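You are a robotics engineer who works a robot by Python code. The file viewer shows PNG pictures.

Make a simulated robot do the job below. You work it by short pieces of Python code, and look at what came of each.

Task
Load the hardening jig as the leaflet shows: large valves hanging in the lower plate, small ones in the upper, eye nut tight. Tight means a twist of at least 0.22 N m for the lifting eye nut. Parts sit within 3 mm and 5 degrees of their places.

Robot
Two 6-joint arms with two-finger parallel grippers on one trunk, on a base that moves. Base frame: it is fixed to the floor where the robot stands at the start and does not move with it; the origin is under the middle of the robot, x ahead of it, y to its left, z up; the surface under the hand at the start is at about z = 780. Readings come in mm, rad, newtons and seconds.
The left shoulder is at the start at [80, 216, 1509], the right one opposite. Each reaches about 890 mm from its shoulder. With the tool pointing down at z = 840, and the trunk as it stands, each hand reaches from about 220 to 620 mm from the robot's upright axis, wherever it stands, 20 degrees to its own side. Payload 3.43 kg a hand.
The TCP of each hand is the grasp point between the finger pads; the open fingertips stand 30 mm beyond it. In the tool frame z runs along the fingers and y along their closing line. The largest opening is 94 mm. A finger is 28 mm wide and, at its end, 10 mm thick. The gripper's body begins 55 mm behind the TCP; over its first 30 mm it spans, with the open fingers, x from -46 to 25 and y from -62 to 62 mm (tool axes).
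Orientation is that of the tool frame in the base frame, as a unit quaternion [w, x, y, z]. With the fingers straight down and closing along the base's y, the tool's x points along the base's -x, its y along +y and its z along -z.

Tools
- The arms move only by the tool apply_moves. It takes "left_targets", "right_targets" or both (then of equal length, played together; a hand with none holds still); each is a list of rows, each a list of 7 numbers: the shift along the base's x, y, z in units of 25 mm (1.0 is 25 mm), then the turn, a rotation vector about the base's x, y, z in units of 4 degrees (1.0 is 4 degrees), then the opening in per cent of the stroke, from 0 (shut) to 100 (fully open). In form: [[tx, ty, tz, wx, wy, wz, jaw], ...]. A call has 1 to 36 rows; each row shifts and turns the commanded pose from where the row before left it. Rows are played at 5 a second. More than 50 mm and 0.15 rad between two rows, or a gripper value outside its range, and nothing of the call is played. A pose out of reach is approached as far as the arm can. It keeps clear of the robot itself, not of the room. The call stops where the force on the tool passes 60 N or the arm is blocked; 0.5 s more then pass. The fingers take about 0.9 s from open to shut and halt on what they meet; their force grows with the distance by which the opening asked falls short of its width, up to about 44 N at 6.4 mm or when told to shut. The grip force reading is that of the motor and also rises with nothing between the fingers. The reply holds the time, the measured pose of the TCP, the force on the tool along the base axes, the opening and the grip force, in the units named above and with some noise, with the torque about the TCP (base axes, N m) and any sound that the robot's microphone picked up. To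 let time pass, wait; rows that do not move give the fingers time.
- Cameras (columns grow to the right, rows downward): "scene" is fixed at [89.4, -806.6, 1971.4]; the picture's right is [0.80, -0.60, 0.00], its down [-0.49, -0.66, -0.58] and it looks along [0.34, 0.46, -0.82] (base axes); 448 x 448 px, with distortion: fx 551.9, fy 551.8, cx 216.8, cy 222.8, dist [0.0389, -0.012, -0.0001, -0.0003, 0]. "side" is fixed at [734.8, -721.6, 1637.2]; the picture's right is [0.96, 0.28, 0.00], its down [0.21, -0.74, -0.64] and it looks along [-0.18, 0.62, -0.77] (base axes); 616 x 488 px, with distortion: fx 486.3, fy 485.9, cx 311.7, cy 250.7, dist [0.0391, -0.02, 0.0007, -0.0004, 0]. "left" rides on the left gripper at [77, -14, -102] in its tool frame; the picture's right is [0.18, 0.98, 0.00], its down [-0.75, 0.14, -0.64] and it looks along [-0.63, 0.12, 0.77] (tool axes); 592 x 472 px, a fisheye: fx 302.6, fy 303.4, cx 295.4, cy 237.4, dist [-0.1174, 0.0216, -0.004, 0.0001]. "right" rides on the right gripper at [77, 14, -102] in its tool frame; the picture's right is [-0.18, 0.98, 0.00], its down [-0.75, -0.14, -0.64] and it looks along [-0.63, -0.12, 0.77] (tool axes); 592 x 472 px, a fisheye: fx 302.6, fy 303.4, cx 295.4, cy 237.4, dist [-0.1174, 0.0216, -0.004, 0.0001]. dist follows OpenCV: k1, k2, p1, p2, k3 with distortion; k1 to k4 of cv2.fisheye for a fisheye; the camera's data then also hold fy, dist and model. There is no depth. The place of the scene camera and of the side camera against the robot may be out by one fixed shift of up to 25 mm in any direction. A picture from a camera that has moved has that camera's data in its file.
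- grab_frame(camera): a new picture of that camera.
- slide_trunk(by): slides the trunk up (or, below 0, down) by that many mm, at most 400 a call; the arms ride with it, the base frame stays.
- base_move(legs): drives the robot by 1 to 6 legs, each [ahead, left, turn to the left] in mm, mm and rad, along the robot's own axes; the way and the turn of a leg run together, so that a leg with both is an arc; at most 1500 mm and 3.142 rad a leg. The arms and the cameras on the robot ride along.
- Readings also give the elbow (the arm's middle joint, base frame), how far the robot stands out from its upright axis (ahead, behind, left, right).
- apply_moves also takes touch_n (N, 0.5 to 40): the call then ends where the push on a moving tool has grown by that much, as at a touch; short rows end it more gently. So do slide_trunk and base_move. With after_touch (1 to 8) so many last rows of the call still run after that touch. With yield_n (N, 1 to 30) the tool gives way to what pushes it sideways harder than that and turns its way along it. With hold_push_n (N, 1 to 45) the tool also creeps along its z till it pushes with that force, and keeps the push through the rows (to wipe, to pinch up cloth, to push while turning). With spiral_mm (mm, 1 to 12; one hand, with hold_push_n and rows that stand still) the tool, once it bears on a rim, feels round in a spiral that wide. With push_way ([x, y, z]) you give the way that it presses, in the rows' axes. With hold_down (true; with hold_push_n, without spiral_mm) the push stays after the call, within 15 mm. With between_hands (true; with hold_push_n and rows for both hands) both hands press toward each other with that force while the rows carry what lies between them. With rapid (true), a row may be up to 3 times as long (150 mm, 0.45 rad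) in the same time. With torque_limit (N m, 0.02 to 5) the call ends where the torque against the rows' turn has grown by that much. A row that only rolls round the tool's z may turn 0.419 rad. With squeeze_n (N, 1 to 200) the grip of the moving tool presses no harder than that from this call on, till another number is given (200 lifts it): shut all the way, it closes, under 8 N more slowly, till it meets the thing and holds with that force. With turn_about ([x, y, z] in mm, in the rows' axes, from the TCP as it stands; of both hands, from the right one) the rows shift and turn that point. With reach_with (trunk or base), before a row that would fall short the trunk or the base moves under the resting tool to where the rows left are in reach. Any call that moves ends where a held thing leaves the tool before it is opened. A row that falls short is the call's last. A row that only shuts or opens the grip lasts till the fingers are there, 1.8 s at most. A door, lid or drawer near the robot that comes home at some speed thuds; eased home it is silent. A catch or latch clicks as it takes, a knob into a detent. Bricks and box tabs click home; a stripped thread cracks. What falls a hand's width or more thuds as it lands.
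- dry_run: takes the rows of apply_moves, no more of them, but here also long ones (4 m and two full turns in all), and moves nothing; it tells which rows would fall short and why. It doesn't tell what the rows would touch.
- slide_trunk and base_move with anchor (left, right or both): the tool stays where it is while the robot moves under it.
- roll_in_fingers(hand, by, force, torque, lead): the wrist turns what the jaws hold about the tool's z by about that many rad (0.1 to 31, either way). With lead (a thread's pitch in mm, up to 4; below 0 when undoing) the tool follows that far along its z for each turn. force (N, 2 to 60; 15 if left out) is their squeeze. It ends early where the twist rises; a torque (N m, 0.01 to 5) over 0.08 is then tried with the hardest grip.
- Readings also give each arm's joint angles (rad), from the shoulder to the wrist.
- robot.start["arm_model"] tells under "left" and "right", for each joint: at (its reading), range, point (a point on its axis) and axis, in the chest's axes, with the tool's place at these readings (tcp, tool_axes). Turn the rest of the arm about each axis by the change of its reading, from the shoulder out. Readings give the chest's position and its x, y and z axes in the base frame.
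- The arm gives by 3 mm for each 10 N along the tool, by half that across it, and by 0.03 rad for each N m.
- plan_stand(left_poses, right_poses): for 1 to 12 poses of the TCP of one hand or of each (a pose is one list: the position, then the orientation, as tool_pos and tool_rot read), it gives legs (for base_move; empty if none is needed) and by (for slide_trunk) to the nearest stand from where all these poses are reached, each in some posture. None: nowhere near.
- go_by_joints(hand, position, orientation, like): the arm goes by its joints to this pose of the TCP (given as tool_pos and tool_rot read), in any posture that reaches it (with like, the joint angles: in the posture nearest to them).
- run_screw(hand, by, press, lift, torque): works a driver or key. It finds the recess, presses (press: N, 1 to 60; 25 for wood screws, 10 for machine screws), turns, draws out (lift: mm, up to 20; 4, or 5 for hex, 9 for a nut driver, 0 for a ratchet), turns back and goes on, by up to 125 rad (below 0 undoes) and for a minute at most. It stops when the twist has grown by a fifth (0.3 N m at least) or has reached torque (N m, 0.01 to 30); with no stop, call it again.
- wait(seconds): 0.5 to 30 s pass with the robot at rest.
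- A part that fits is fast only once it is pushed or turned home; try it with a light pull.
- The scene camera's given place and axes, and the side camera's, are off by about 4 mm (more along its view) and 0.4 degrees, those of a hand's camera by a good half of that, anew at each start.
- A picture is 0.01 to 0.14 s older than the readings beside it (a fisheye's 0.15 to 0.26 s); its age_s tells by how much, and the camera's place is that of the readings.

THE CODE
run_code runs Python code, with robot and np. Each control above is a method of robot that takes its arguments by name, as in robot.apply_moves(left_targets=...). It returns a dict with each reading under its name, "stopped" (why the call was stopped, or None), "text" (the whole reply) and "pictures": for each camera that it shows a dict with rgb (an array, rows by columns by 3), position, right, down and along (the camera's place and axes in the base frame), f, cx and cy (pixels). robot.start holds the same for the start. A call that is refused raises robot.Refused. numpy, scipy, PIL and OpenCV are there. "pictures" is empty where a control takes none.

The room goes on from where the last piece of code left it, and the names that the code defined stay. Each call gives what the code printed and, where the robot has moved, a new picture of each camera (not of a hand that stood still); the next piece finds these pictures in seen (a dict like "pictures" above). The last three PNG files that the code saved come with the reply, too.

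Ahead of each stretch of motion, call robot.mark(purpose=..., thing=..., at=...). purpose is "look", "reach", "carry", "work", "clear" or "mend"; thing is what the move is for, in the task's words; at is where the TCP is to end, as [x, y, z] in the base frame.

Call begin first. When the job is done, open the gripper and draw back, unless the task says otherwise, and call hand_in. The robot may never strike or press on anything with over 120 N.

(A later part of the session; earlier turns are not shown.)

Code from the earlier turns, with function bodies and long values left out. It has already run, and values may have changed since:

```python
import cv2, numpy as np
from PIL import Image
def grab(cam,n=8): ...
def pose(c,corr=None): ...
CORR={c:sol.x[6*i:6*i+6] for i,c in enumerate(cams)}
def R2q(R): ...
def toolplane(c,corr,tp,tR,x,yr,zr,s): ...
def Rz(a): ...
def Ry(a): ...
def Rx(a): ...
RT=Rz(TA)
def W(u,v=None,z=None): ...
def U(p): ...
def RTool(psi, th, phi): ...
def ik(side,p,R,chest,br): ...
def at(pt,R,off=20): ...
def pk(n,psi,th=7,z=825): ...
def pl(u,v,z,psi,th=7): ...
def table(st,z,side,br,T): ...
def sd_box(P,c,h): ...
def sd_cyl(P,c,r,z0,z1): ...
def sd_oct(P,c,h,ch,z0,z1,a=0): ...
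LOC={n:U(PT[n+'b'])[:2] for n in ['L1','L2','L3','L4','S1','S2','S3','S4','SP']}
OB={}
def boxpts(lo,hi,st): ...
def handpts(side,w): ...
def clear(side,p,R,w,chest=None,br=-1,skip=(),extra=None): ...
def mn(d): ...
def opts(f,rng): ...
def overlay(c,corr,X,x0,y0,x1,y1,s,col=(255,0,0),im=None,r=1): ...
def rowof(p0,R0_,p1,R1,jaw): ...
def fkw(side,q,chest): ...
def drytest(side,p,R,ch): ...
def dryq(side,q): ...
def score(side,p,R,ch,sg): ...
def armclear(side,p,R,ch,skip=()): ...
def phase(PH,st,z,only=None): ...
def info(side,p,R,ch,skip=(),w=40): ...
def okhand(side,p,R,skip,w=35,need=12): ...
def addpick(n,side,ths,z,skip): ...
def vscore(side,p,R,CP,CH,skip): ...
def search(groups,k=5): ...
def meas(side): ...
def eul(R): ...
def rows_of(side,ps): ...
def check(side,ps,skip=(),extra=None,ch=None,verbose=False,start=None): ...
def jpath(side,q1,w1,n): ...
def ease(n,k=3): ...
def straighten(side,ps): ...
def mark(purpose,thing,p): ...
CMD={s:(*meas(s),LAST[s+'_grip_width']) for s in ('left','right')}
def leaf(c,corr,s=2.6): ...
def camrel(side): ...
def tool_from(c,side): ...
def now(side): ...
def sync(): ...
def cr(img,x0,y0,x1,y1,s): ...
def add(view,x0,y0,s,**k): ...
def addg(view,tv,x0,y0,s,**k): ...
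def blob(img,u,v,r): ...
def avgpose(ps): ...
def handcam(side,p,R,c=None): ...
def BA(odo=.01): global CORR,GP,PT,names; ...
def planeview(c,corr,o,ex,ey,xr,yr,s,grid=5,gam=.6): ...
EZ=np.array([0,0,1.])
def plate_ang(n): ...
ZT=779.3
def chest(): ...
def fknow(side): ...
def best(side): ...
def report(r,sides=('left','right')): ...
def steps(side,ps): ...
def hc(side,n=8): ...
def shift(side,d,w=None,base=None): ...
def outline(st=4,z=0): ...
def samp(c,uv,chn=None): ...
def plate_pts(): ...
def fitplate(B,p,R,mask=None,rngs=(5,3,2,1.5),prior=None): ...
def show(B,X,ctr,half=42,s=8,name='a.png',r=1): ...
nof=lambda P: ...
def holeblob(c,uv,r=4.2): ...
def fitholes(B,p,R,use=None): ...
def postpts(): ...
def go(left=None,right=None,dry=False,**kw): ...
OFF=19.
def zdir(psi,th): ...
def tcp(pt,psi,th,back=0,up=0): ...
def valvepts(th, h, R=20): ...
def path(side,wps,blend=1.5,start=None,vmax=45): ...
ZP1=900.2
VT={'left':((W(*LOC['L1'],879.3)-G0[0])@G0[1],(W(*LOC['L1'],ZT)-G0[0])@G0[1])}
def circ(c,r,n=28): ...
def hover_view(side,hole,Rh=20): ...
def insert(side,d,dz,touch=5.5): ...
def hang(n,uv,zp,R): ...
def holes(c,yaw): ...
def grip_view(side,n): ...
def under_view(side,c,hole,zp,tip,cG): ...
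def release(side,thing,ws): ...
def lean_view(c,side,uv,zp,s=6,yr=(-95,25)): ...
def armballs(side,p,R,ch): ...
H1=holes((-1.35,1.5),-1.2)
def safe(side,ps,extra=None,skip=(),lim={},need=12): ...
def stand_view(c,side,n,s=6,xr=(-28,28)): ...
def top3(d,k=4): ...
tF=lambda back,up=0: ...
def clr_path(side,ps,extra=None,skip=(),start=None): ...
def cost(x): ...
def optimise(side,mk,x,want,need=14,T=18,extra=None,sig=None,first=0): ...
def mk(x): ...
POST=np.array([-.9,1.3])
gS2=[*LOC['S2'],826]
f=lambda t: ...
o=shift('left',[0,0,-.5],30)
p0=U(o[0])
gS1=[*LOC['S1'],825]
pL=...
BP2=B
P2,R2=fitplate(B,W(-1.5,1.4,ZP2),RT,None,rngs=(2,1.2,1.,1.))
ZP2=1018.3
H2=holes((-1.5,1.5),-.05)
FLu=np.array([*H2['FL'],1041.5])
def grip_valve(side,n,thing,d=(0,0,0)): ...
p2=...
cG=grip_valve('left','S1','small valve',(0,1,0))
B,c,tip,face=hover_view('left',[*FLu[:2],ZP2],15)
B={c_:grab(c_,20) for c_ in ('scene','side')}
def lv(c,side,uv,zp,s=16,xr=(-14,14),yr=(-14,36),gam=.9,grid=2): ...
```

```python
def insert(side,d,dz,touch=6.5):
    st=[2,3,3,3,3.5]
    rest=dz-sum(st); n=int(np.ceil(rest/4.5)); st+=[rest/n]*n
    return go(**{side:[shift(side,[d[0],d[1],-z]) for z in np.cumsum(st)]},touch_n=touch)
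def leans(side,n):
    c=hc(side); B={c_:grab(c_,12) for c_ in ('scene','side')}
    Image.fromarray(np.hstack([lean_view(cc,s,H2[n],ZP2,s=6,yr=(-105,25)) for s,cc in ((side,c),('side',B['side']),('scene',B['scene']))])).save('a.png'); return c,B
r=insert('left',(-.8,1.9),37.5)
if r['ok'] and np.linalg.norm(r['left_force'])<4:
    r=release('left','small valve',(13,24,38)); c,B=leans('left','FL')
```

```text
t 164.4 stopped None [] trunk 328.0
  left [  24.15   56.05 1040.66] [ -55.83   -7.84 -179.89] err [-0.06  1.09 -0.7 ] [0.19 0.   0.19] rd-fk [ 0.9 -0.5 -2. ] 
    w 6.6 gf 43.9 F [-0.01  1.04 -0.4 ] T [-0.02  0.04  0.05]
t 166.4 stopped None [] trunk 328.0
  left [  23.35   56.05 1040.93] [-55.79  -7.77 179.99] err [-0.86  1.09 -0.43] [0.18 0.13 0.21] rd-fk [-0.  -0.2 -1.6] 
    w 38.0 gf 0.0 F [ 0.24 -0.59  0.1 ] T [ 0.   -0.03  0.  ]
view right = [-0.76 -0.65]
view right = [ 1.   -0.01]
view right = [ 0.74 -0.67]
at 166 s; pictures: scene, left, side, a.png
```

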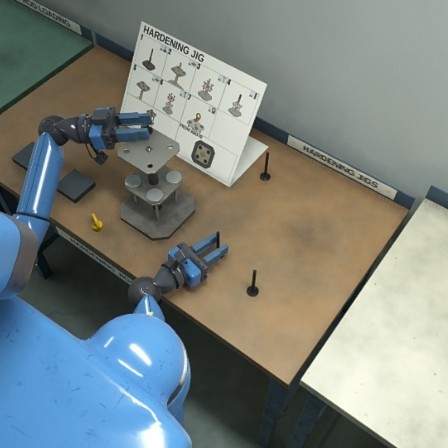

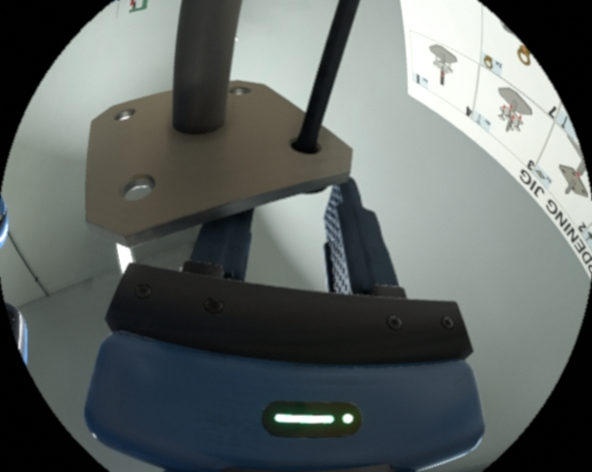

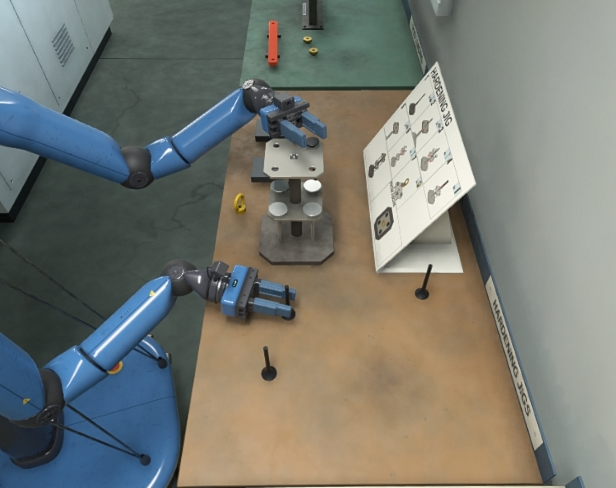

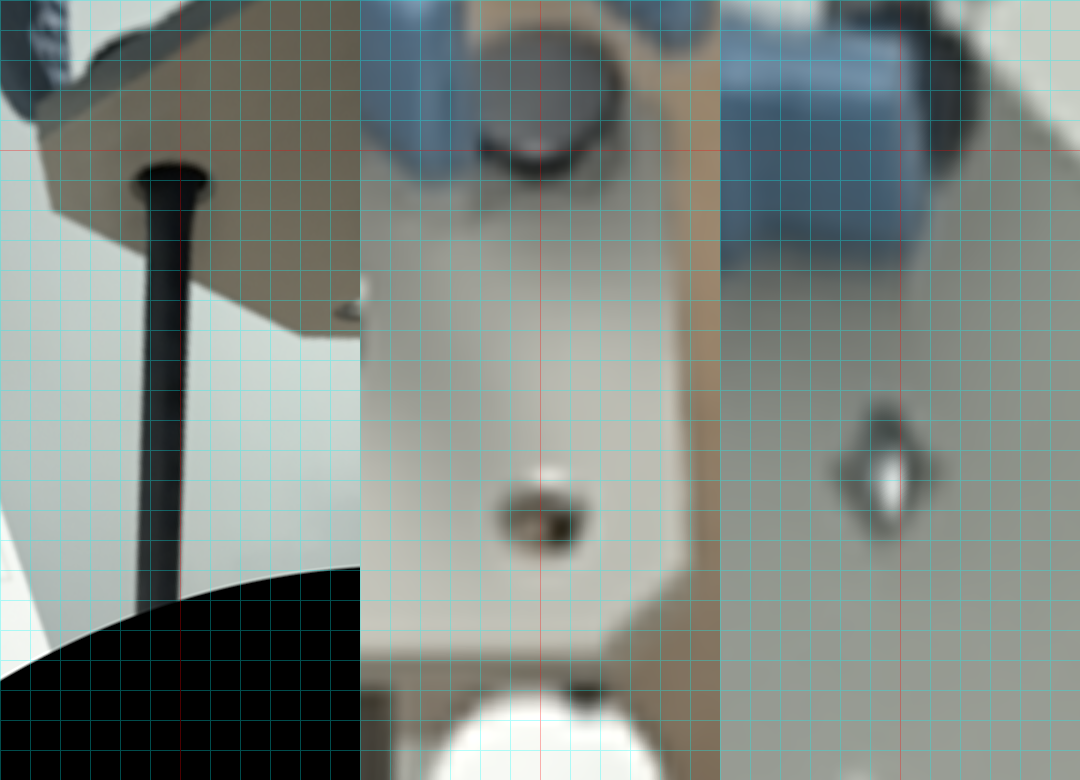

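```python
hang('uFL',H2['FL'],ZP2-1,15)
def under(side,n,psi,lean,w=24,z=962,back=60,ph=180,th=0):
    s=np.array([*(H2[n]+np.tan(np.radians(lean))*(ZP2-3-z)),z]); p0=U(CMD[side][0]); e0=eul(CMD[side][1])
    return path(side,[(2.5,p0-back*zdir(e0[0],0)+[0,0,4],[e0[0],e0[1]/2,ph],None),(3,tcp(s,psi,th,back-4,4),[psi,th,ph],w),(3.5,tcp(s,psi,th),None,None)],blend=1.5)
lean=np.array([4.8,-2.8])
pL=under('left','FL',-57,lean,back=66)
safe('left',pL,lim={'uFL':2,'plate2':2,'post':9})
mark('mend','small valve',pL[-1][0]); r=go(pL)
c=hc('left'); Image.fromarray(np.hstack([lean_view(c,'left',H2['FL'],ZP2,s=6,yr=(-105,25))]+[lean_view(c,'left',H1[n],ZP1,s=6,yr=(-105,25)) for n in ('FL','FR')])).save('a.png')
```

```text
left 11 rows; min [  7.  34.  72.  87. -87. -73.] max [ 14.  36.  82.  93. -79. -62.] step [3. 1. 3. 1. 3. 3.] D 563 595 j2m 70
   hand [('uFL', 3, 0), ('plate2', 6, 0), ('post', 15, 0), ('vNL', 28, 10)] arm []
   max step 24.9 mm 0.026 rad
t 169.0 stopped None [] trunk 328.0
  left [ 27.61  51.97 959.99] [-57.08   0.15 179.89] err [-1.05  1.18 -2.01] [ 0.06  0.17 -0.08] rd-fk [ 0.5 -0.3 -0.8] 
    w 22.8 gf 0.1 F [ 0.29 -0.08 -0.8 ] T [ 0.    0.   -0.01]
view right = [-0.78 -0.62]
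view right = [-0.78 -0.62]
view right = [-0.91 -0.41]
at 169 s; pictures: scene, left, side, a.png
```

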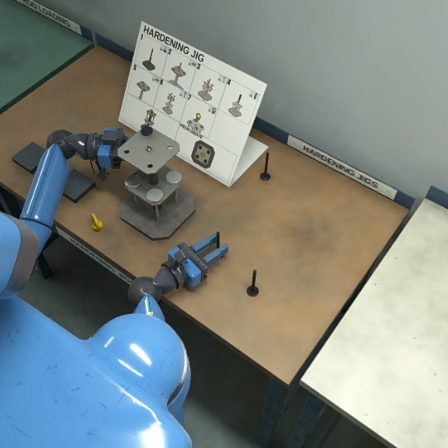

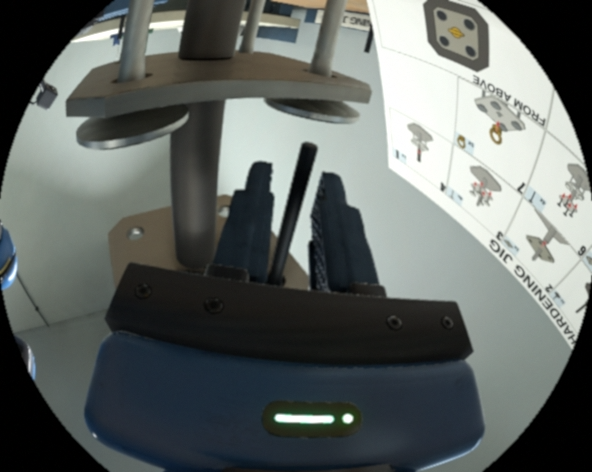

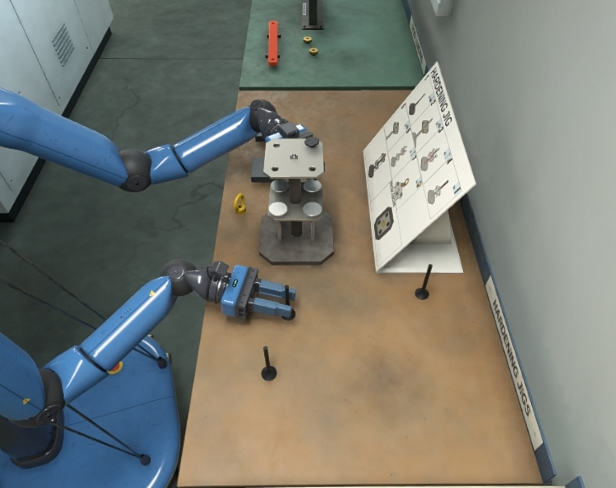

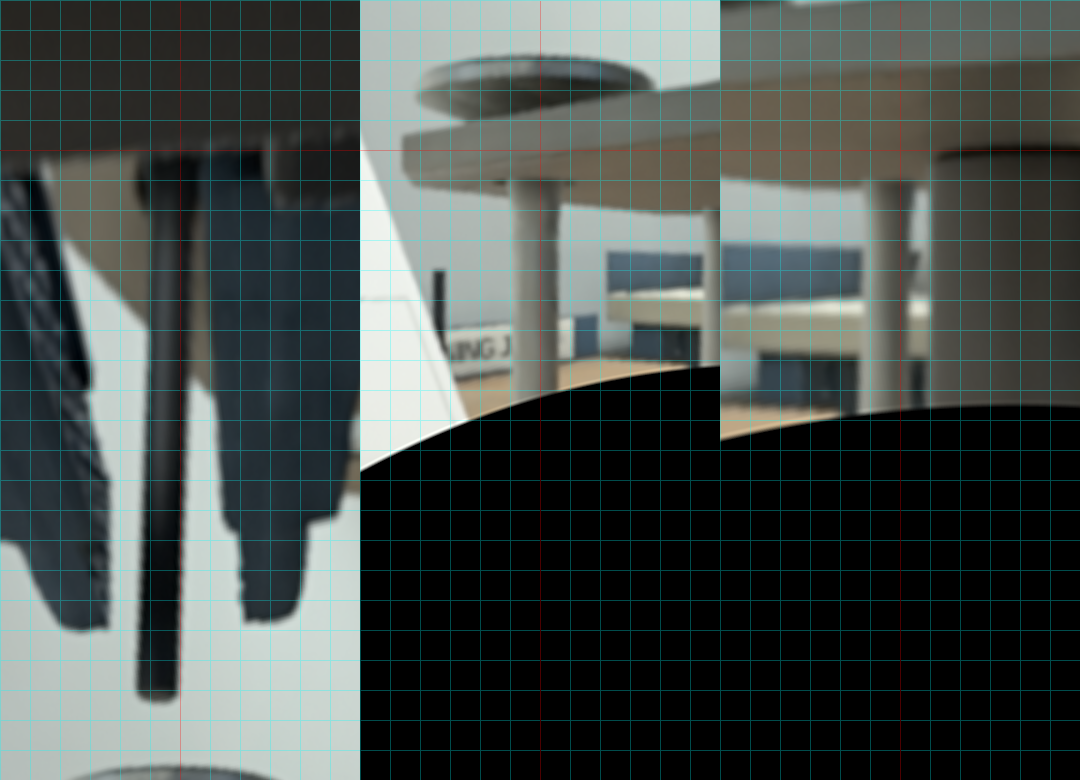

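```python
def swing(side,d,dth,w=24):
    p,R,_=CMD[side]; e=eul(R); g=U(p)+OFF*zdir(e[0],e[1])
    mark('mend','small valve',W(tcp(g+d,e[0],e[1]+dth)))
    r=go(**{side:[(p,R,0)]},squeeze_n=2)
    assert r[side+'_grip_width']>4.5
    ps=[(W(tcp(g+np.array(d)*t,e[0],e[1]+dth*t)),RTool(e[0],e[1]+dth*t,e[2]),0) for t in (.2,.55,.85,1)]
    r=go(**{side:ps}); r=go(**{side:[(*ps[-1][:2],w)]},squeeze_n=200)
swing('left',[-3.4,3.4,-.2],5)
c,B=leans('left','FL')
P2,R2=fitplate(B,P2,R2,lambda P:P[:,1]<20,rngs=(2,1.2,1.,1.)); ph,Rh=fitholes(B,P2,R2,{'scene':[2,3],'side':[2,3,4]})
```

```text
t 170.6 stopped None [] trunk 328.0
  left [ 26.97  52.98 960.05] [-57.03   0.07 179.99] err [-1.69  2.19 -1.95] [ 0.05  0.05 -0.03] rd-fk [-0.1  0.8 -1.3] 
    w 7.2 gf 13.1 F [-2.78 -0.96  0.7 ] T [ 0.09 -0.1   0.  ]
t 171.9 stopped None [] trunk 328.0
  left [ 24.55  54.71 961.72] [-56.92   5.03 179.9 ] err [-0.74  0.58 -1.74] [-0.03  0.1   0.09] rd-fk [ 0.8  0.1 -0.7] 
    w 7.4 gf 4.7 F [-0.91 -0.26 -0.6 ] T [ 0.02 -0.03 -0.01]
t 172.4 stopped None [] trunk 328.0
  left [ 24.69  55.88 962.23] [-56.81   5.   179.96] err [-0.61  1.74 -1.22] [-0.02  0.03  0.19] rd-fk [ 0.5 -0.4 -2. ] 
    w 23.6 gf 0.0 F [-0.18 -0.26  0.2 ] T [0.01 0.01 0.  ]
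view right = [-0.79 -0.62]
view right = [ 1.   -0.01]
view right = [ 0.74 -0.67]
plate top centre [  -1.65    2.04 1018.53] rot(u,v,z) [ 1.86 -0.18 -1.23] n 96 mad 0.06 grow [-0.02 -0.2 ]
holes: centre [  -1.37    1.93 1017.21] rot(u,v,z) [-0.17  0.21 -1.49] n 5 rms 0.08
at 172 s; pictures: scene, left, side, a.png
```

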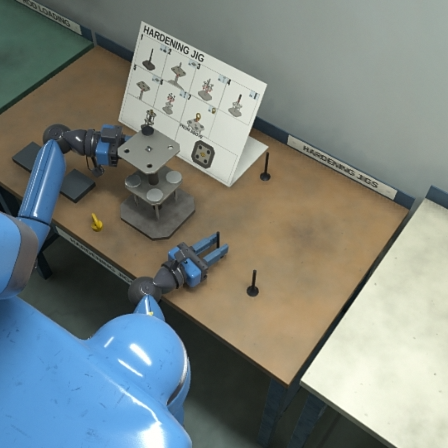

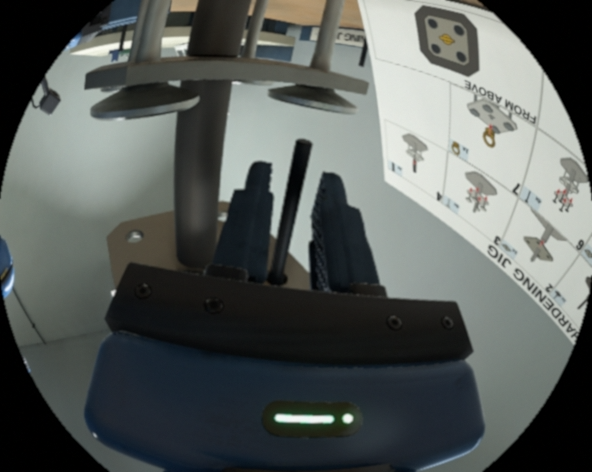

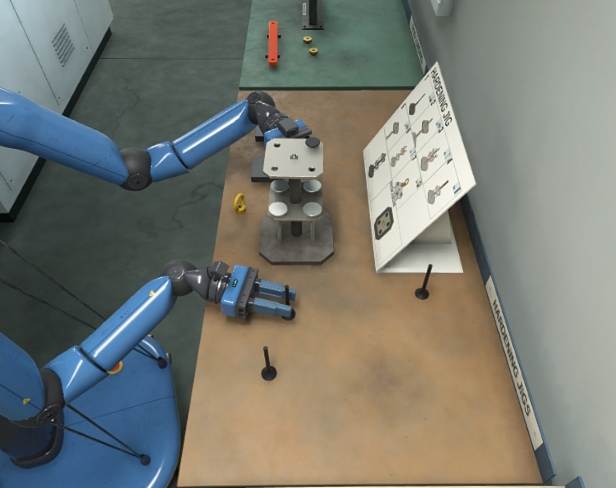

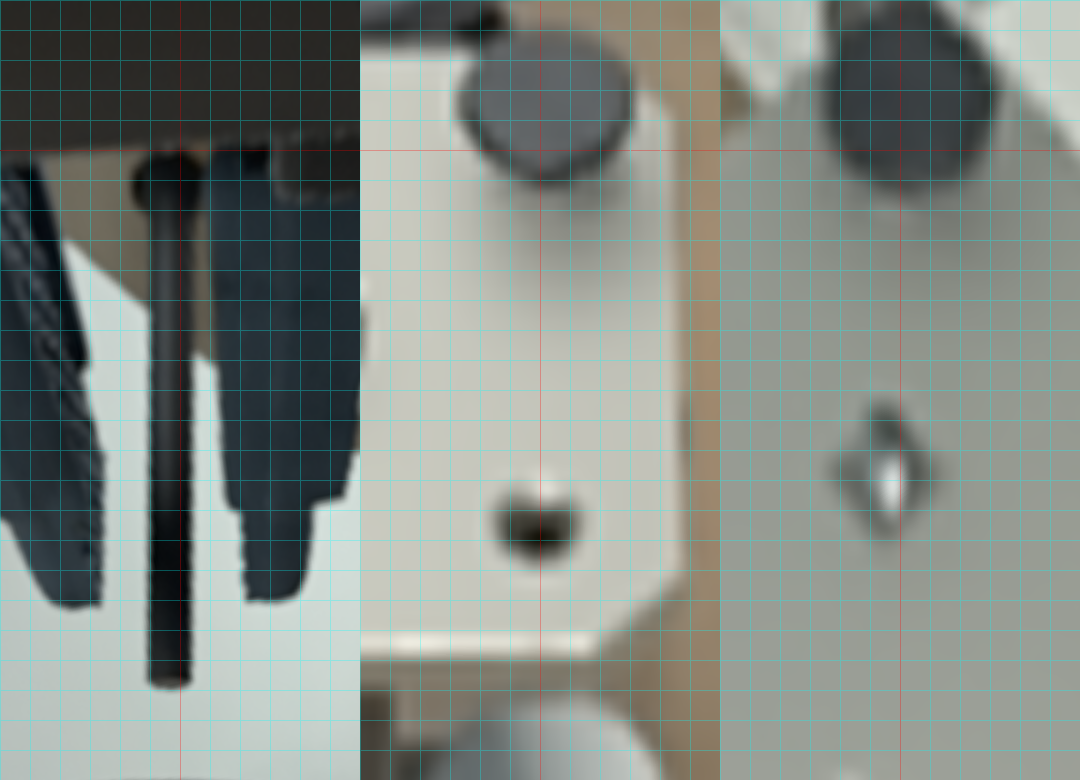

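```python
H2=holes((-1.4,1.5),-1.4); hang('uFL',H2['FL'],ZP2-1,15)
JX=np.vstack([[W(*H[n],z) for n in H for z in np.arange(zp-90,zp-6,4)] for H,zp in ((H1,ZP1),(H2,ZP2))]+[[W(*POST,z) for z in np.arange(1018,1075,4)]]+[outline()[0]@RT.T+W(*POST,z) for z in (ZP1,ZP2)])
ims=[]
for camuv,psi,th in (((-68,250,1034),-48,38),((-68,250,1034),-55,34)):
    R=RTool(psi,th,180); p=W(camuv)-R@camrel('left')[0]; cc=handcam('left',p,R,cG)
    print(U(p),info('left',p,R,chest())); ims.append(overlay(cc,CORR['left'],JX,0,0,592,472,1))
Image.fromarray(np.hstack(ims)).save('a.png')
```

```text
[  27.91  164.41 1031.88] (array([  12.,   53.,   75.,   53., -104.,  -53.]), 584, ('nut', 155), ('plate2', 61))
[  16.67  153.49 1040.8 ] (array([  13.,   53.,   74.,   60., -107.,  -56.]), 588, ('nut', 158), ('plate2', 53))
at 172 s; pictures: a.png
```

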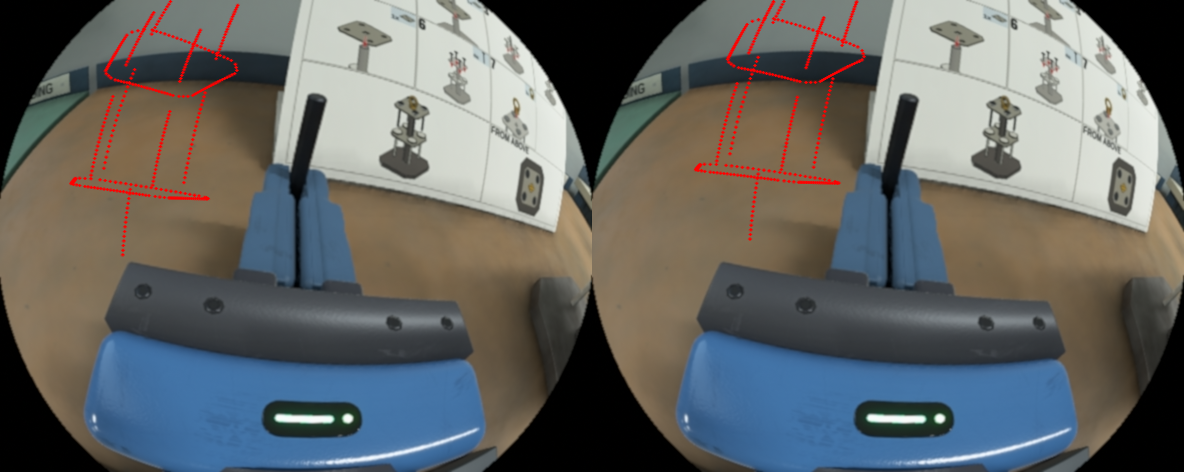

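```python
p0=U(CMD['left'][0])
pL=path('left',[(3,p0-62*zdir(-57,0)+[0,0,3],None,None),(6,[28,164,1032],[-48,38,180],None)],blend=2)
safe('left',pL,lim={'uFL':5})
NLu=np.array([*H2['NL'],1040])
p2=path('right',[(2.5,tcp(gS2,-12,6,10,70),[-12,6,0],0),(7,tcp([-70,-160,1050],-8,5),[-8,5,55],0),(12,tcp([-62,20,1102],7,-5),[7,-5,170],0),(1.5,tcp(NLu,8,-6,0,55),[8,-6,180],0),(1,tcp(NLu,8,-6,0,41),None,0)],start=shift('right',[.2,.9,0],0))
safe('right',p2,extra=valvepts(6,46.7,15),skip=['S2'],lim={'table':1,'plate2':7})
cG=grip_valve('right','S2','small valve',(.2,.9,0))
mark('carry','small valve',W(tcp(NLu,8,-6))); r=go(pL,p2)
def hover2(n):
    B={c_:grab(c_,12) for c_ in ('scene','side')}; c=hc('right'); cl=hc('left',12); tp,tR=best('right'); print('tip',U(tp+tR@(VT['right'][0]*[1,0,1])),'hole',H2[n])
    Image.fromarray(np.hstack([lv(cc,s,H2[n],ZP2,s=12) for s,cc in (('scene',B['scene']),('side',B['side']),('right',c),('left',cl))])).save('a.png'); return B,c,cl
B,c,cl=hover2('NL')
```

```text
left 11 rows; min [   8.   35.   75.   53. -104.  -69.] max [ 14.  53.  79.  84. -84. -52.] step [2. 3. 1. 5. 3. 4.] D 572 586 j2m 71
   hand [('uFL', 6, 0), ('post', 16, 0), ('plate2', 22, 0), ('vFL', 36, 0)] arm []
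   max step 20.7 mm 0.099 rad
right 28 rows; min [ -49.   -2.  102.  -75.  -80. -118.] max [-31.  29. 130. -69. -61.  46.] step [1. 3. 4. 2. 2. 9.] D 355 486 j2m 47
   hand [('table', 5, 0), ('plate2', 9, 27), ('post', 38, 27), ('uFL', 53, 27)] arm [('table', 46, 0)]
   max step 27.4 mm 0.143 rad
t 173.6 stopped None [] trunk 328.0
  right [ -31.98 -208.62  827.5 ] [-11.75   5.91   0.1 ] err [ 1.24 -1.14 -0.48] [ 0.08 -0.11  0.24] rd-fk [-0.1 -0.6 -1.8] 
    w 6.4 gf 43.6 F [0.08 0.29 0.8 ] T [-0.02  0.02  0.01]
tip in tool [53.32  0.04 12.02]
t 179.5 stopped None [] trunk 328.0
  left [  26.77  164.58 1030.99] [ -47.96   38.29 -179.93] err [-1.23  0.58 -1.01] [ 0.25  0.15 -0.  ] rd-fk [ 0.8  0.1 -0.8] 
    w 23.6 gf 0.1 F [ 0.42 -0.33  1.2 ] T [ 0.    0.   -0.02]
  right [ -55.31   34.85 1079.43] [   7.7    -5.95 -179.85] err [-0.09 -0.89  0.42] [ 0.14  0.07 -0.28] rd-fk [-0.2 -0.5 -1.4] 
    w 6.4 gf 44.2 F [ 0.46  0.49 -0.4 ] T [ 0.02  0.05 -0.03]
tip [ -38.01   37.33 1027.65] hole [-36.51  38.37]
scene view right = [ 0.78 -0.63]
side view right = [1.   0.08]
right view right = [ 0.02 -1.  ]
left view right = [-0.99 -0.16]
at 180 s; pictures: scene, right, left, side, a.png
```

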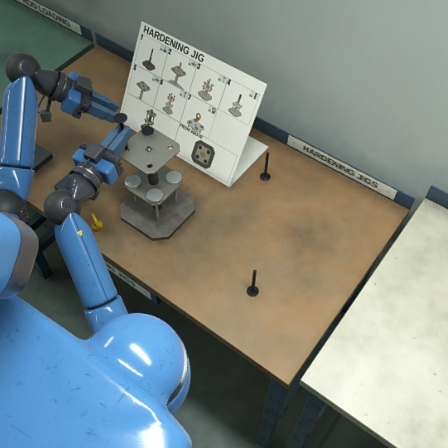

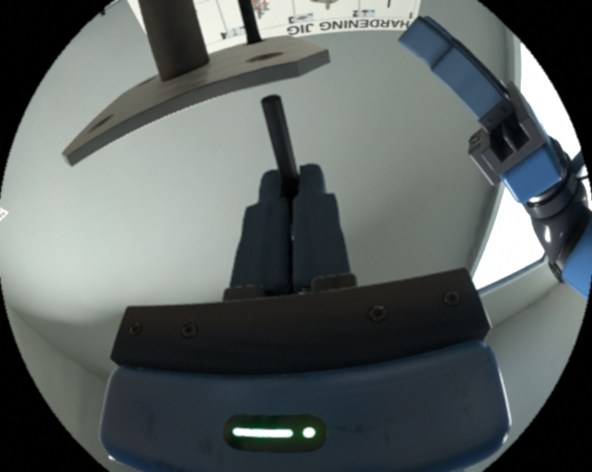

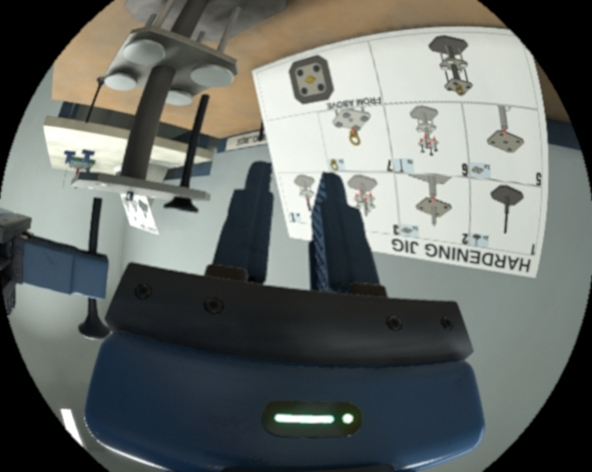

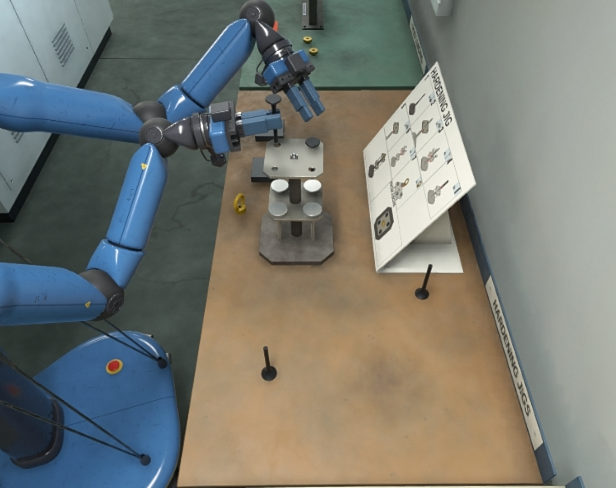

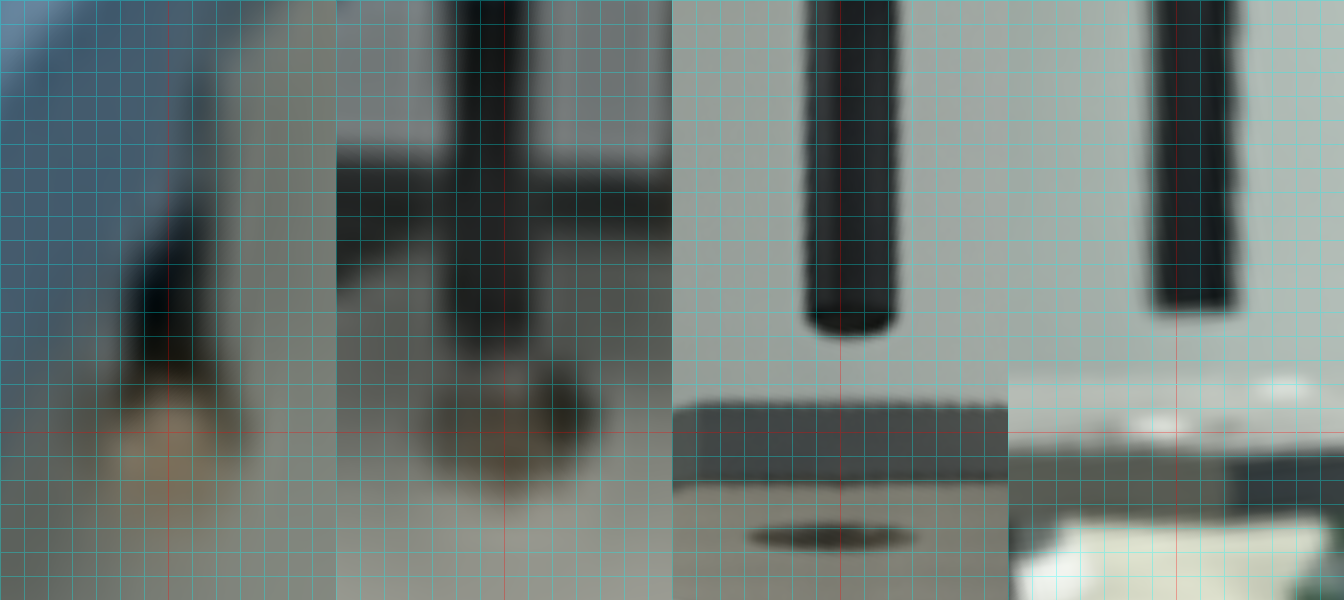

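```python
import inspect
print(U(CMD['right'][0]), eul(CMD['right'][1]), VT['right'])
tp,tR=best('right'); print('tip',U(tp+tR@(VT['right'][0]*[1,0,1])),'face',U(tp+tR@(VT['right'][1]*[1,0,1])))
mark('carry','small valve',shift('right',[1.6,1.5,-40])[0])
r=insert('right',(1.6,1.5),40)
print(r['ok'])
tp,tR=best('right'); print('tip',U(tp+tR@(VT['right'][0]*[1,0,1])),'face',U(tp+tR@(VT['right'][1]*[1,0,1])))
```

```text
[ -55.22   35.74 1079.01] [  8.  -6. 180.] (array([53.32,  0.04, 12.02]), array([-46.15,   0.22,  22.31]))
tip [ -38.01   37.33 1027.65] face [ -38.05   37.06 1127.65]
t 182.2 stopped None [] trunk 328.0
  right [ -53.3    36.96 1040.03] [   7.7    -5.96 -179.91] err [ 0.32 -0.28  1.02] [ 0.08  0.05 -0.29] rd-fk [-0.1  0.1 -1.4] 
    w 6.4 gf 43.8 F [-0.74 -0.41 -0.4 ] T [-0.03  0.03  0.  ]
True
tip [-35.98  39.38 988.25] face [ -36.06   39.22 1088.25]
at 182 s; pictures: scene, right, side
```

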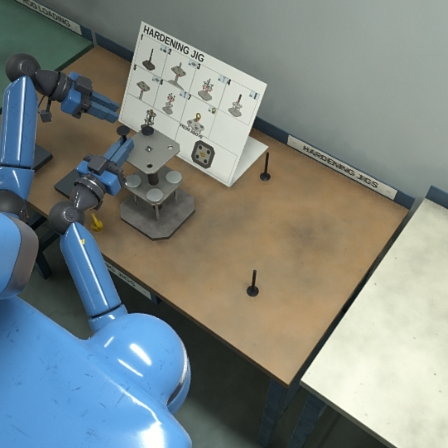

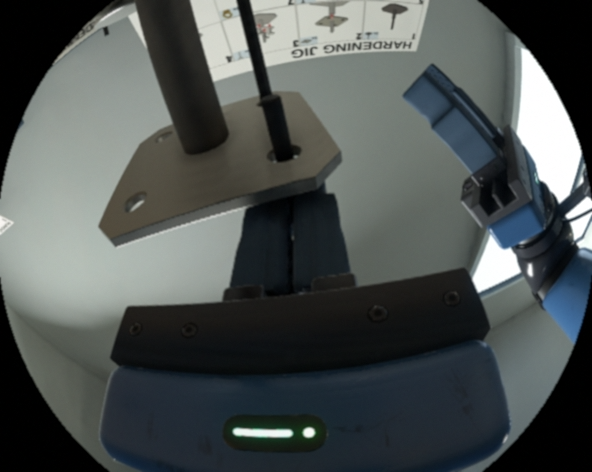

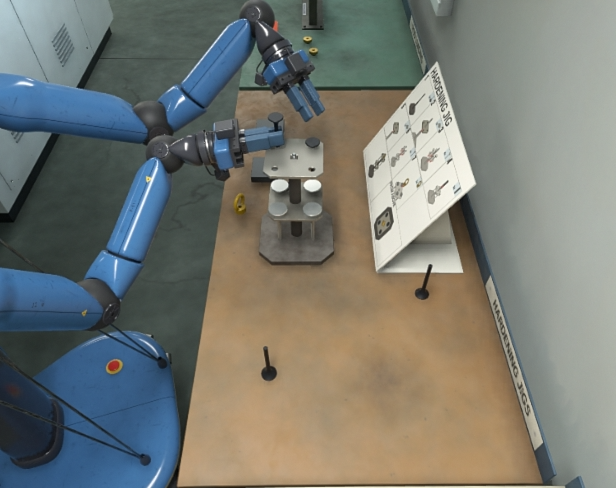

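```python
r=release('right','small valve',(13,24,38))
print(r['text'][-300:])
c,B=leans('right','NL'); hang('uNL',H2['NL'],ZP2-1,15)
cl=hc('left',12)
Image.fromarray(np.hstack([lean_view(cl,'left',H2[n],ZP2,s=6,yr=(-105,25)) for n in ('NL','FL')])).save('b.png')
```

```text
t 184.2 stopped None [] trunk 328.0
  right [ -52.5    37.07 1039.77] [   7.68   -5.8  -179.94] err [ 1.12 -0.17  0.76] [ 0.04  0.21 -0.31] rd-fk [-1.   0.6 -1.1] 
    w 37.8 gf 0.0 F [-0.04  0.22 -0.1 ] T [-0.02  0.02 -0.05]
rn about the tool's z of: [2.094, -3.84]
trunk travel left (down, up): [-512.0, 328.0]
robot x, y, heading: [-0.5, -399.8, 0.582]
stands out: [751.0, 372.0, 398.0, 325.0]
chest position: [-1.0, -396.3, 1181.0]
chest axes: [[0.8342, 0.5514, -0.0003], [-0.5514, 0.8342, -0.0001], [0.0002, 0.0003, 1.0]]
view right = [-0. -1.]
view right = [1.   0.08]
view right = [ 0.78 -0.63]
view right = [-0.99 -0.16]
view right = [-0.9  -0.44]
at 184 s; pictures: scene, right, side, a.png, b.png
```

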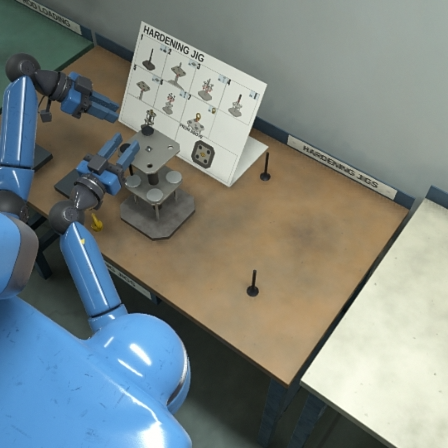

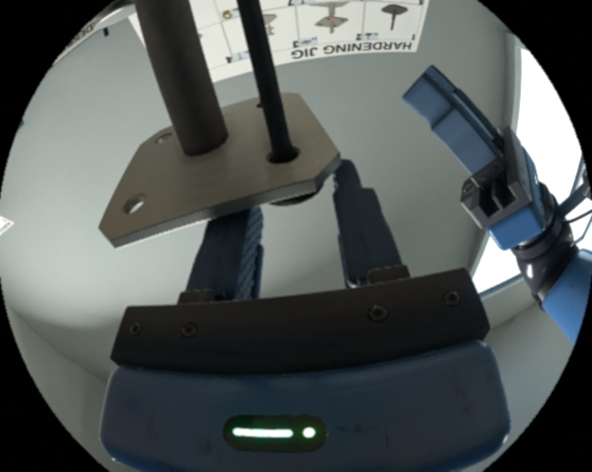

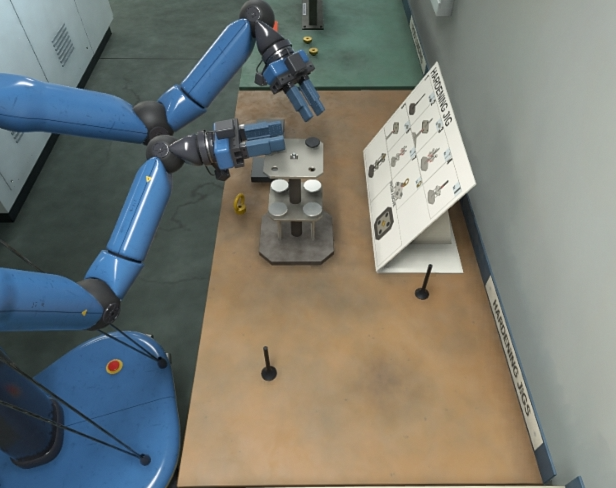

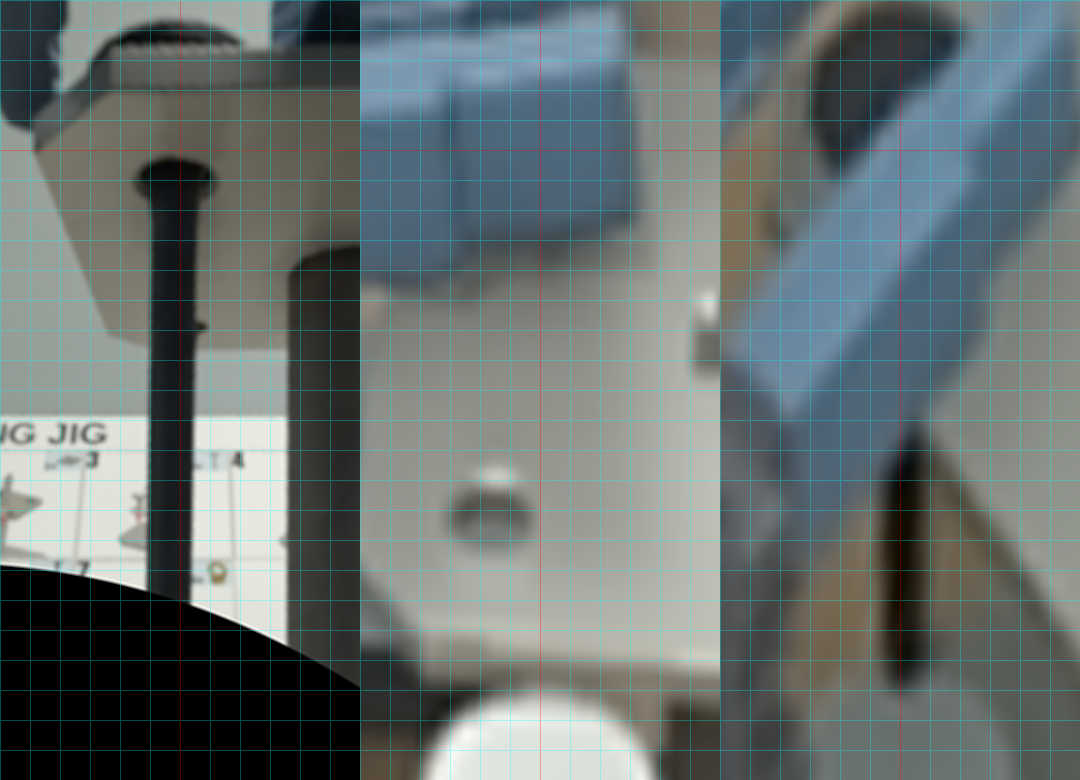

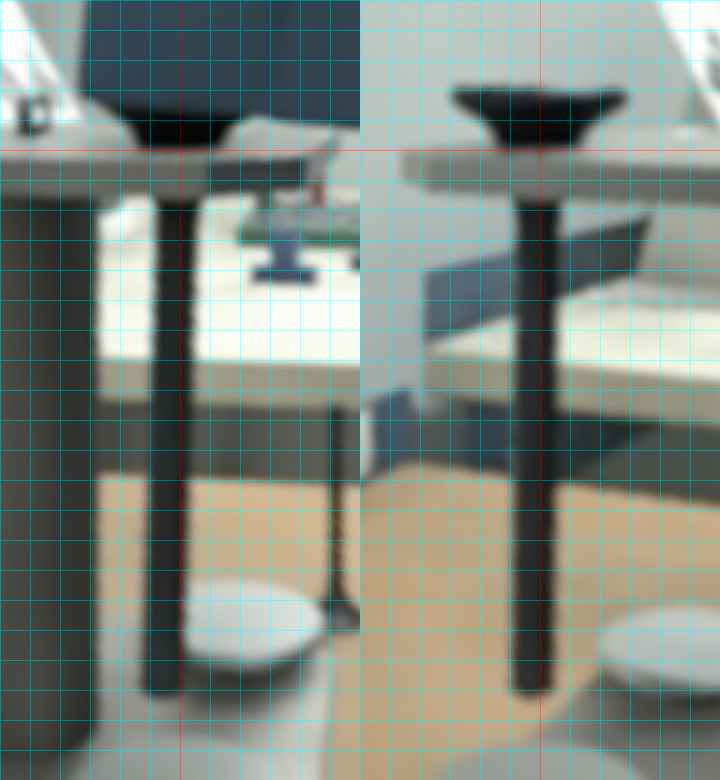

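```python
print(LOC, list(OB.keys()))
B={c_:grab(c_,12) for c_ in ('scene','side')}
Image.fromarray(np.hstack([lean_view(B[s],s,np.array(LOC[n]),ZT,s=6,yr=(-20,110)) for n in ('S3','S4') for s in ('side','scene')])).save('a.png')
```

```text
{'L1': array([ 55.64, 170.73]), 'L2': array([ -73.66, -451.22]), 'L3': array([ 210.64, -302.08]), 'L4': array([ 291.45, -286.65]), 'S1': array([ 99.06, 307.34]), 'S2': array([ -14.94, -212.3 ]), 'S3': array([ -48.27, -343.46]), 'S4': array([ 268.53, -162.58]), 'SP': array([ 336.15, -418.02])} ['table', 'table2', 'wall', 'base', 'post', 'leaflet', 'S3', 'S4', 'RA', 'RB', 'nut', 'plate1', 'vFL', 'vNL', 'vFR', 'vNR', 'plate2', 'uFL', 'uNL']
view right = [0.98 0.18]
view right = [ 0.5  -0.87]
view right = [ 0.93 -0.37]
view right = [ 0.5  -0.87]
at 184 s; pictures: a.png
```

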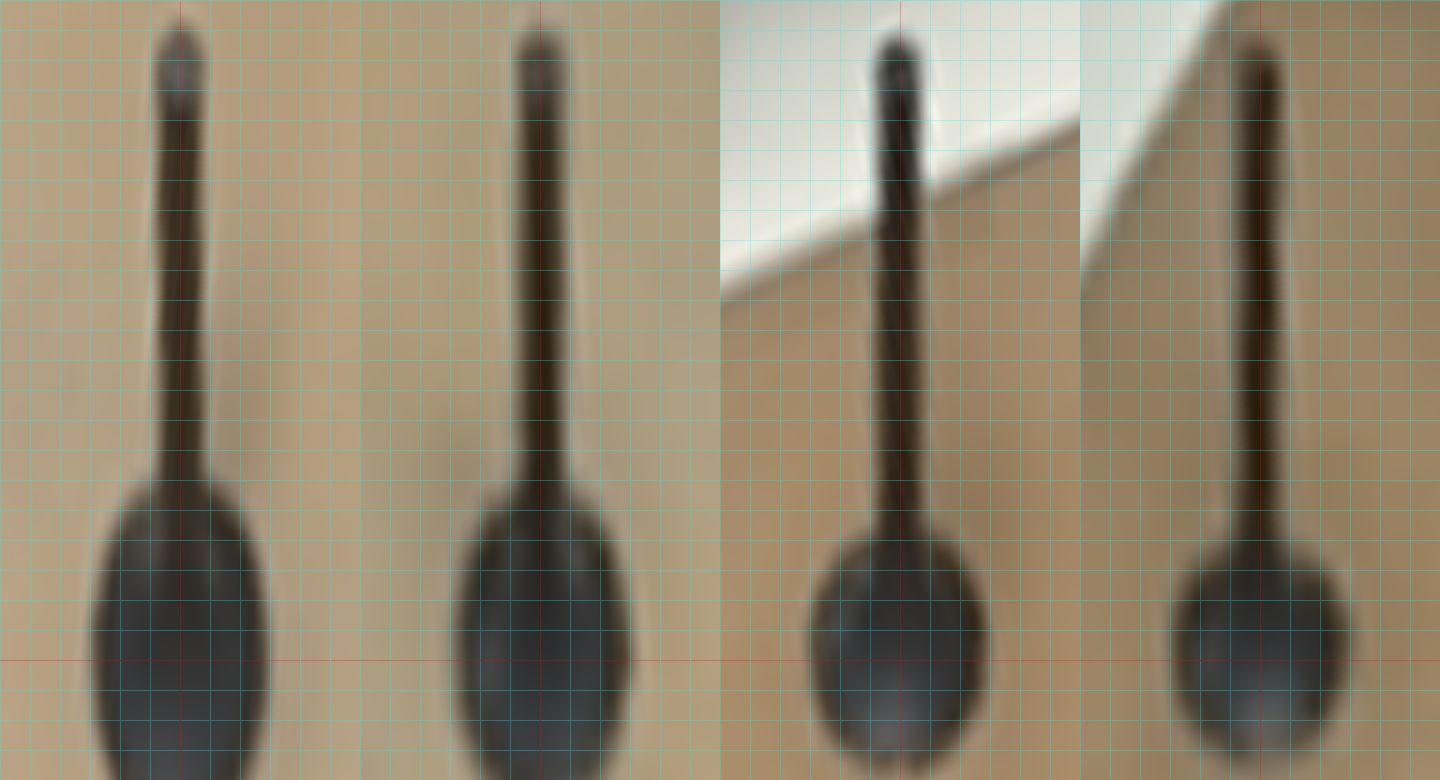

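```python
ch=chest()
for th in (5,6,8):
  for psi in (-45,-35,-25,-15):
    g=np.array([*LOC['S3'],825]); print('pick',psi,th,info('right',W(tcp(g,psi,th)),RTool(psi,th,0),ch,('S3',),30))
for th in (6,):
  for psi in (0,10,20,30):
    g=np.array([*H2['NR'],1041]); print('place',psi,th,info('right',W(tcp(g,psi,-th)),RTool(psi,-th,180),ch,(),38), info('right',W(tcp(g,psi,-th,0,40)),RTool(psi,-th,180),ch,(),38)[:2])
```

```text
pick -45 5 (array([ -25.,   -2.,  103.,  -85.,  -88., -102.]), 481, ('table', 26), ('table', 6))
pick -35 5 (array([ -24.,   -8.,  110.,  -82.,  -78., -103.]), 454, ('table', 37), ('table', 6))
pick -25 5 (array([ -21.,  -14.,  115.,  -79.,  -65., -105.]), 430, ('table', 49), ('table', 6))
pick -15 5 (array([ -16.,  -19.,  119.,  -75.,  -51., -107.]), 411, ('table', 58), ('table', 6))
pick -45 6 (array([ -25.,   -2.,  104.,  -84.,  -88., -102.]), 478, ('table', 30), ('table', 8))
pick -35 6 (array([ -24.,   -8.,  110.,  -81.,  -78., -104.]), 451, ('table', 40), ('table', 8))
pick -25 6 (array([ -21.,  -14.,  115.,  -78.,  -66., -106.]), 427, ('table', 51), ('table', 8))
pick -15 6 (array([ -16.,  -19.,  120.,  -73.,  -51., -109.]), 408, ('table', 61), ('table', 8))
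pick -45 8 (array([ -25.,   -2.,  105.,  -82.,  -89., -104.]), 473, ('table', 37), ('table', 10))
pick -35 8 (array([ -24.,   -8.,  111.,  -79.,  -78., -106.]), 446, ('table', 46), ('table', 10))
pick -25 8 (array([ -21.,  -14.,  117.,  -75.,  -66., -108.]), 422, ('table', 57), ('table', 10))
pick -15 8 (array([ -16.,  -19.,  121.,  -70.,  -52., -112.]), 402, ('table', 65), ('table', 10))
place 0 6 (array([-45.,  20., 108., -77., -65.,  51.]), 461, ('table', 129), ('plate2', 7)) (array([-45.,  23., 111., -74., -66.,  44.]), 449)
place 10 6 (array([-42.,  16., 115., -66., -56.,  45.]), 431, ('table', 127), ('plate2', 7)) (array([-42.,  19., 117., -62., -59.,  37.]), 418)
place 20 6 (array([-38.,  12., 120., -51., -47.,  36.]), 407, ('table', 124), ('plate2', 7)) (array([-38.,  16., 123., -47., -52.,  29.]), 393)
place 30 6 (array([-33.,  10., 123., -31., -41.,  22.]), 391, ('table', 118), ('plate2', 7)) (array([-33.,  14., 126., -27., -47.,  17.]), 376)
at 184 s; pictures: none, as the robot has not moved
```

```python
psi,th=-30,6; g=np.array([*LOC['S3'],825]); p0=U(CMD['right'][0])
ps=path('right',[(2.5,p0-45*zdir(8,0)+[0,0,12],[7,-5,176],None),
  (4,[-125,-150,990],[-12,2,95],30),
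  (4,tcp(g,psi,th,45,70),[psi,th+2,18],30),
  (2.5,tcp(g,psi,th,22,14),[psi,th,0],None),
  (3,tcp(g,psi,th),None,None)],blend=1.5)
check('right',ps,verbose=True)
safe('right',ps,lim={'table':7,'S3':9,'plate2':6,'uNL':3})
go(right=ps,dry=True)
```

```text
0 [ -59.   36. 1041.] [  8.  -6. 179.] 38 [-48.  25. 100. -75. -60.  52.]
1 [ -75.   34. 1045.] [  8.  -6. 178.] 38 [-49.  25. 102. -75. -62.  50.]
2 [ -91.   31. 1049.] [  7.  -5. 176.] 38 [-51.  24. 104. -76. -64.  46.]
3 [-100.   20. 1047.] [  6.  -5. 171.] 38 [-52.  23. 106. -76. -67.  40.]
4 [-102.    3. 1041.] [  4.  -4. 163.] 37 [-52.  21. 108. -77. -68.  32.]
5 [-105.  -15. 1036.] [  2.  -3. 156.] 36 [-52.  19. 110. -77. -70.  24.]
6 [-108.  -32. 1030.] [  0.  -3. 148.] 35 [-52.  17. 113. -78. -72.  17.]
7 [-110.  -49. 1024.] [ -1.  -2. 140.] 34 [-51.  16. 114. -78. -74.   9.]
8 [-113.  -66. 1018.] [ -3.  -1. 132.] 34 [-51.  14. 116. -79. -75.   1.]
9 [-115.  -84. 1012.] [ -5.  -1. 125.] 33 [-51.  12. 118. -79. -77.  -7.]
10 [-118. -101. 1007.] [ -7.   0. 117.] 32 [-51.  10. 120. -80. -78. -14.]
11 [-120. -118. 1001.] [ -9.   1. 109.] 31 [-50.   8. 122. -80. -80. -22.]
12 [-123. -135.  995.] [-10.   1. 102.] 31 [-50.   7. 123. -81. -81. -29.]
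13 [-124. -153.  988.] [-12.   2.  94.] 30 [-49.   5. 125. -81. -82. -36.]
14 [-122. -169.  979.] [-14.   3.  86.] 30 [-48.   3. 125. -81. -83. -43.]
15 [-120. -186.  969.] [-16.   3.  78.] 30 [-46.   1. 126. -81. -84. -50.]
16 [-118. -203.  960.] [-18.   4.  70.] 30 [-45.  -0. 126. -81. -84. -57.]
17 [-116. -219.  950.] [-20.   5.  62.] 30 [-43.  -2. 127. -80. -84. -63.]
18 [-114. -236.  941.] [-22.   5.  54.] 30 [-41.  -4. 127. -80. -85. -70.]
19 [-111. -252.  931.] [-23.   6.  46.] 30 [-39.  -5. 127. -80. -85. -77.]
20 [-109. -269.  921.] [-25.   6.  38.] 30 [-37.  -7. 127. -79. -84. -83.]
21 [-107. -286.  912.] [-27.   7.  30.] 30 [-35.  -8. 127. -79. -84. -90.]
22 [-105. -302.  902.] [-29.   8.  22.] 30 [-33.  -9. 126. -78. -84. -96.]
23 [-100. -313.  887.] [-30.   8.  15.] 30 [ -31.  -10.  125.  -78.  -82. -101.]
24 [ -92. -318.  865.] [-30.   7.   8.] 30 [ -29.  -11.  121.  -79.  -79. -104.]
25 [ -85. -322.  846.] [-30.   6.   2.] 30 [ -27.  -12.  117.  -80.  -77. -106.]
26 [ -78. -326.  837.] [-30.   6.  -0.] 30 [ -26.  -11.  115.  -80.  -75. -106.]
27 [ -72. -330.  833.] [-30.   6.  -0.] 30 [ -25.  -11.  114.  -80.  -74. -106.]
28 [ -67. -333.  828.] [-30.   6.  -0.] 30 [ -23.  -11.  113.  -80.  -72. -105.]
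29 [ -65. -334.  827.] [-30.   6.  -0.] 30 [ -23.  -11.  113.  -79.  -72. -105.]
right 30 rows; min [ -52.  -12.  100.  -81.  -85. -106.] max [-23.  25. 127. -75. -60.  52.] step [2. 2. 4. 1. 3. 8.] D 372 496 j2m 38
   hand [('uNL', 3, 0), ('plate2', 7, 0), ('table', 8, 29), ('S3', 11, 29)] arm [('table', 46, 29)]
right 30 rows; min [ -52.  -12.  100.  -81.  -85. -106.] max [-23.  25. 127. -75. -60.  52.] step [2. 2. 4. 1. 3. 8.] D 372 496 j2m 38
   hand [('uNL', 3, 0), ('plate2', 7, 0), ('table', 8, 29), ('S3', 11, 29)] arm [('table', 46, 29)]
   max step 23.0 mm 0.141 rad
Traceback (most recent call last):
  File "code102", line 8, in <module>
    safe('right',ps,lim={'table':7,'S3':9,'plate2':6,'uNL':3})
    ~~~~^^^^^^^^^^^^^^^^^^^^^^^^^^^^^^^^^^^^^^^^^^^^^^^^^^^^^^
  File "code59", line 12, in safe
    if bad or len(ps)>36: raise RuntimeError('too close: %s, rows %d'%(bad,len(ps)))
                          ^^^^^^^^^^^^^^^^^^^^^^^^^^^^^^^^^^^^^^^^^^^^^^^^^^^^^^^^^^
RuntimeError: too close: {'uNL': 2.9}, rows 30
at 184 s; pictures: none, as the robot has not moved
```

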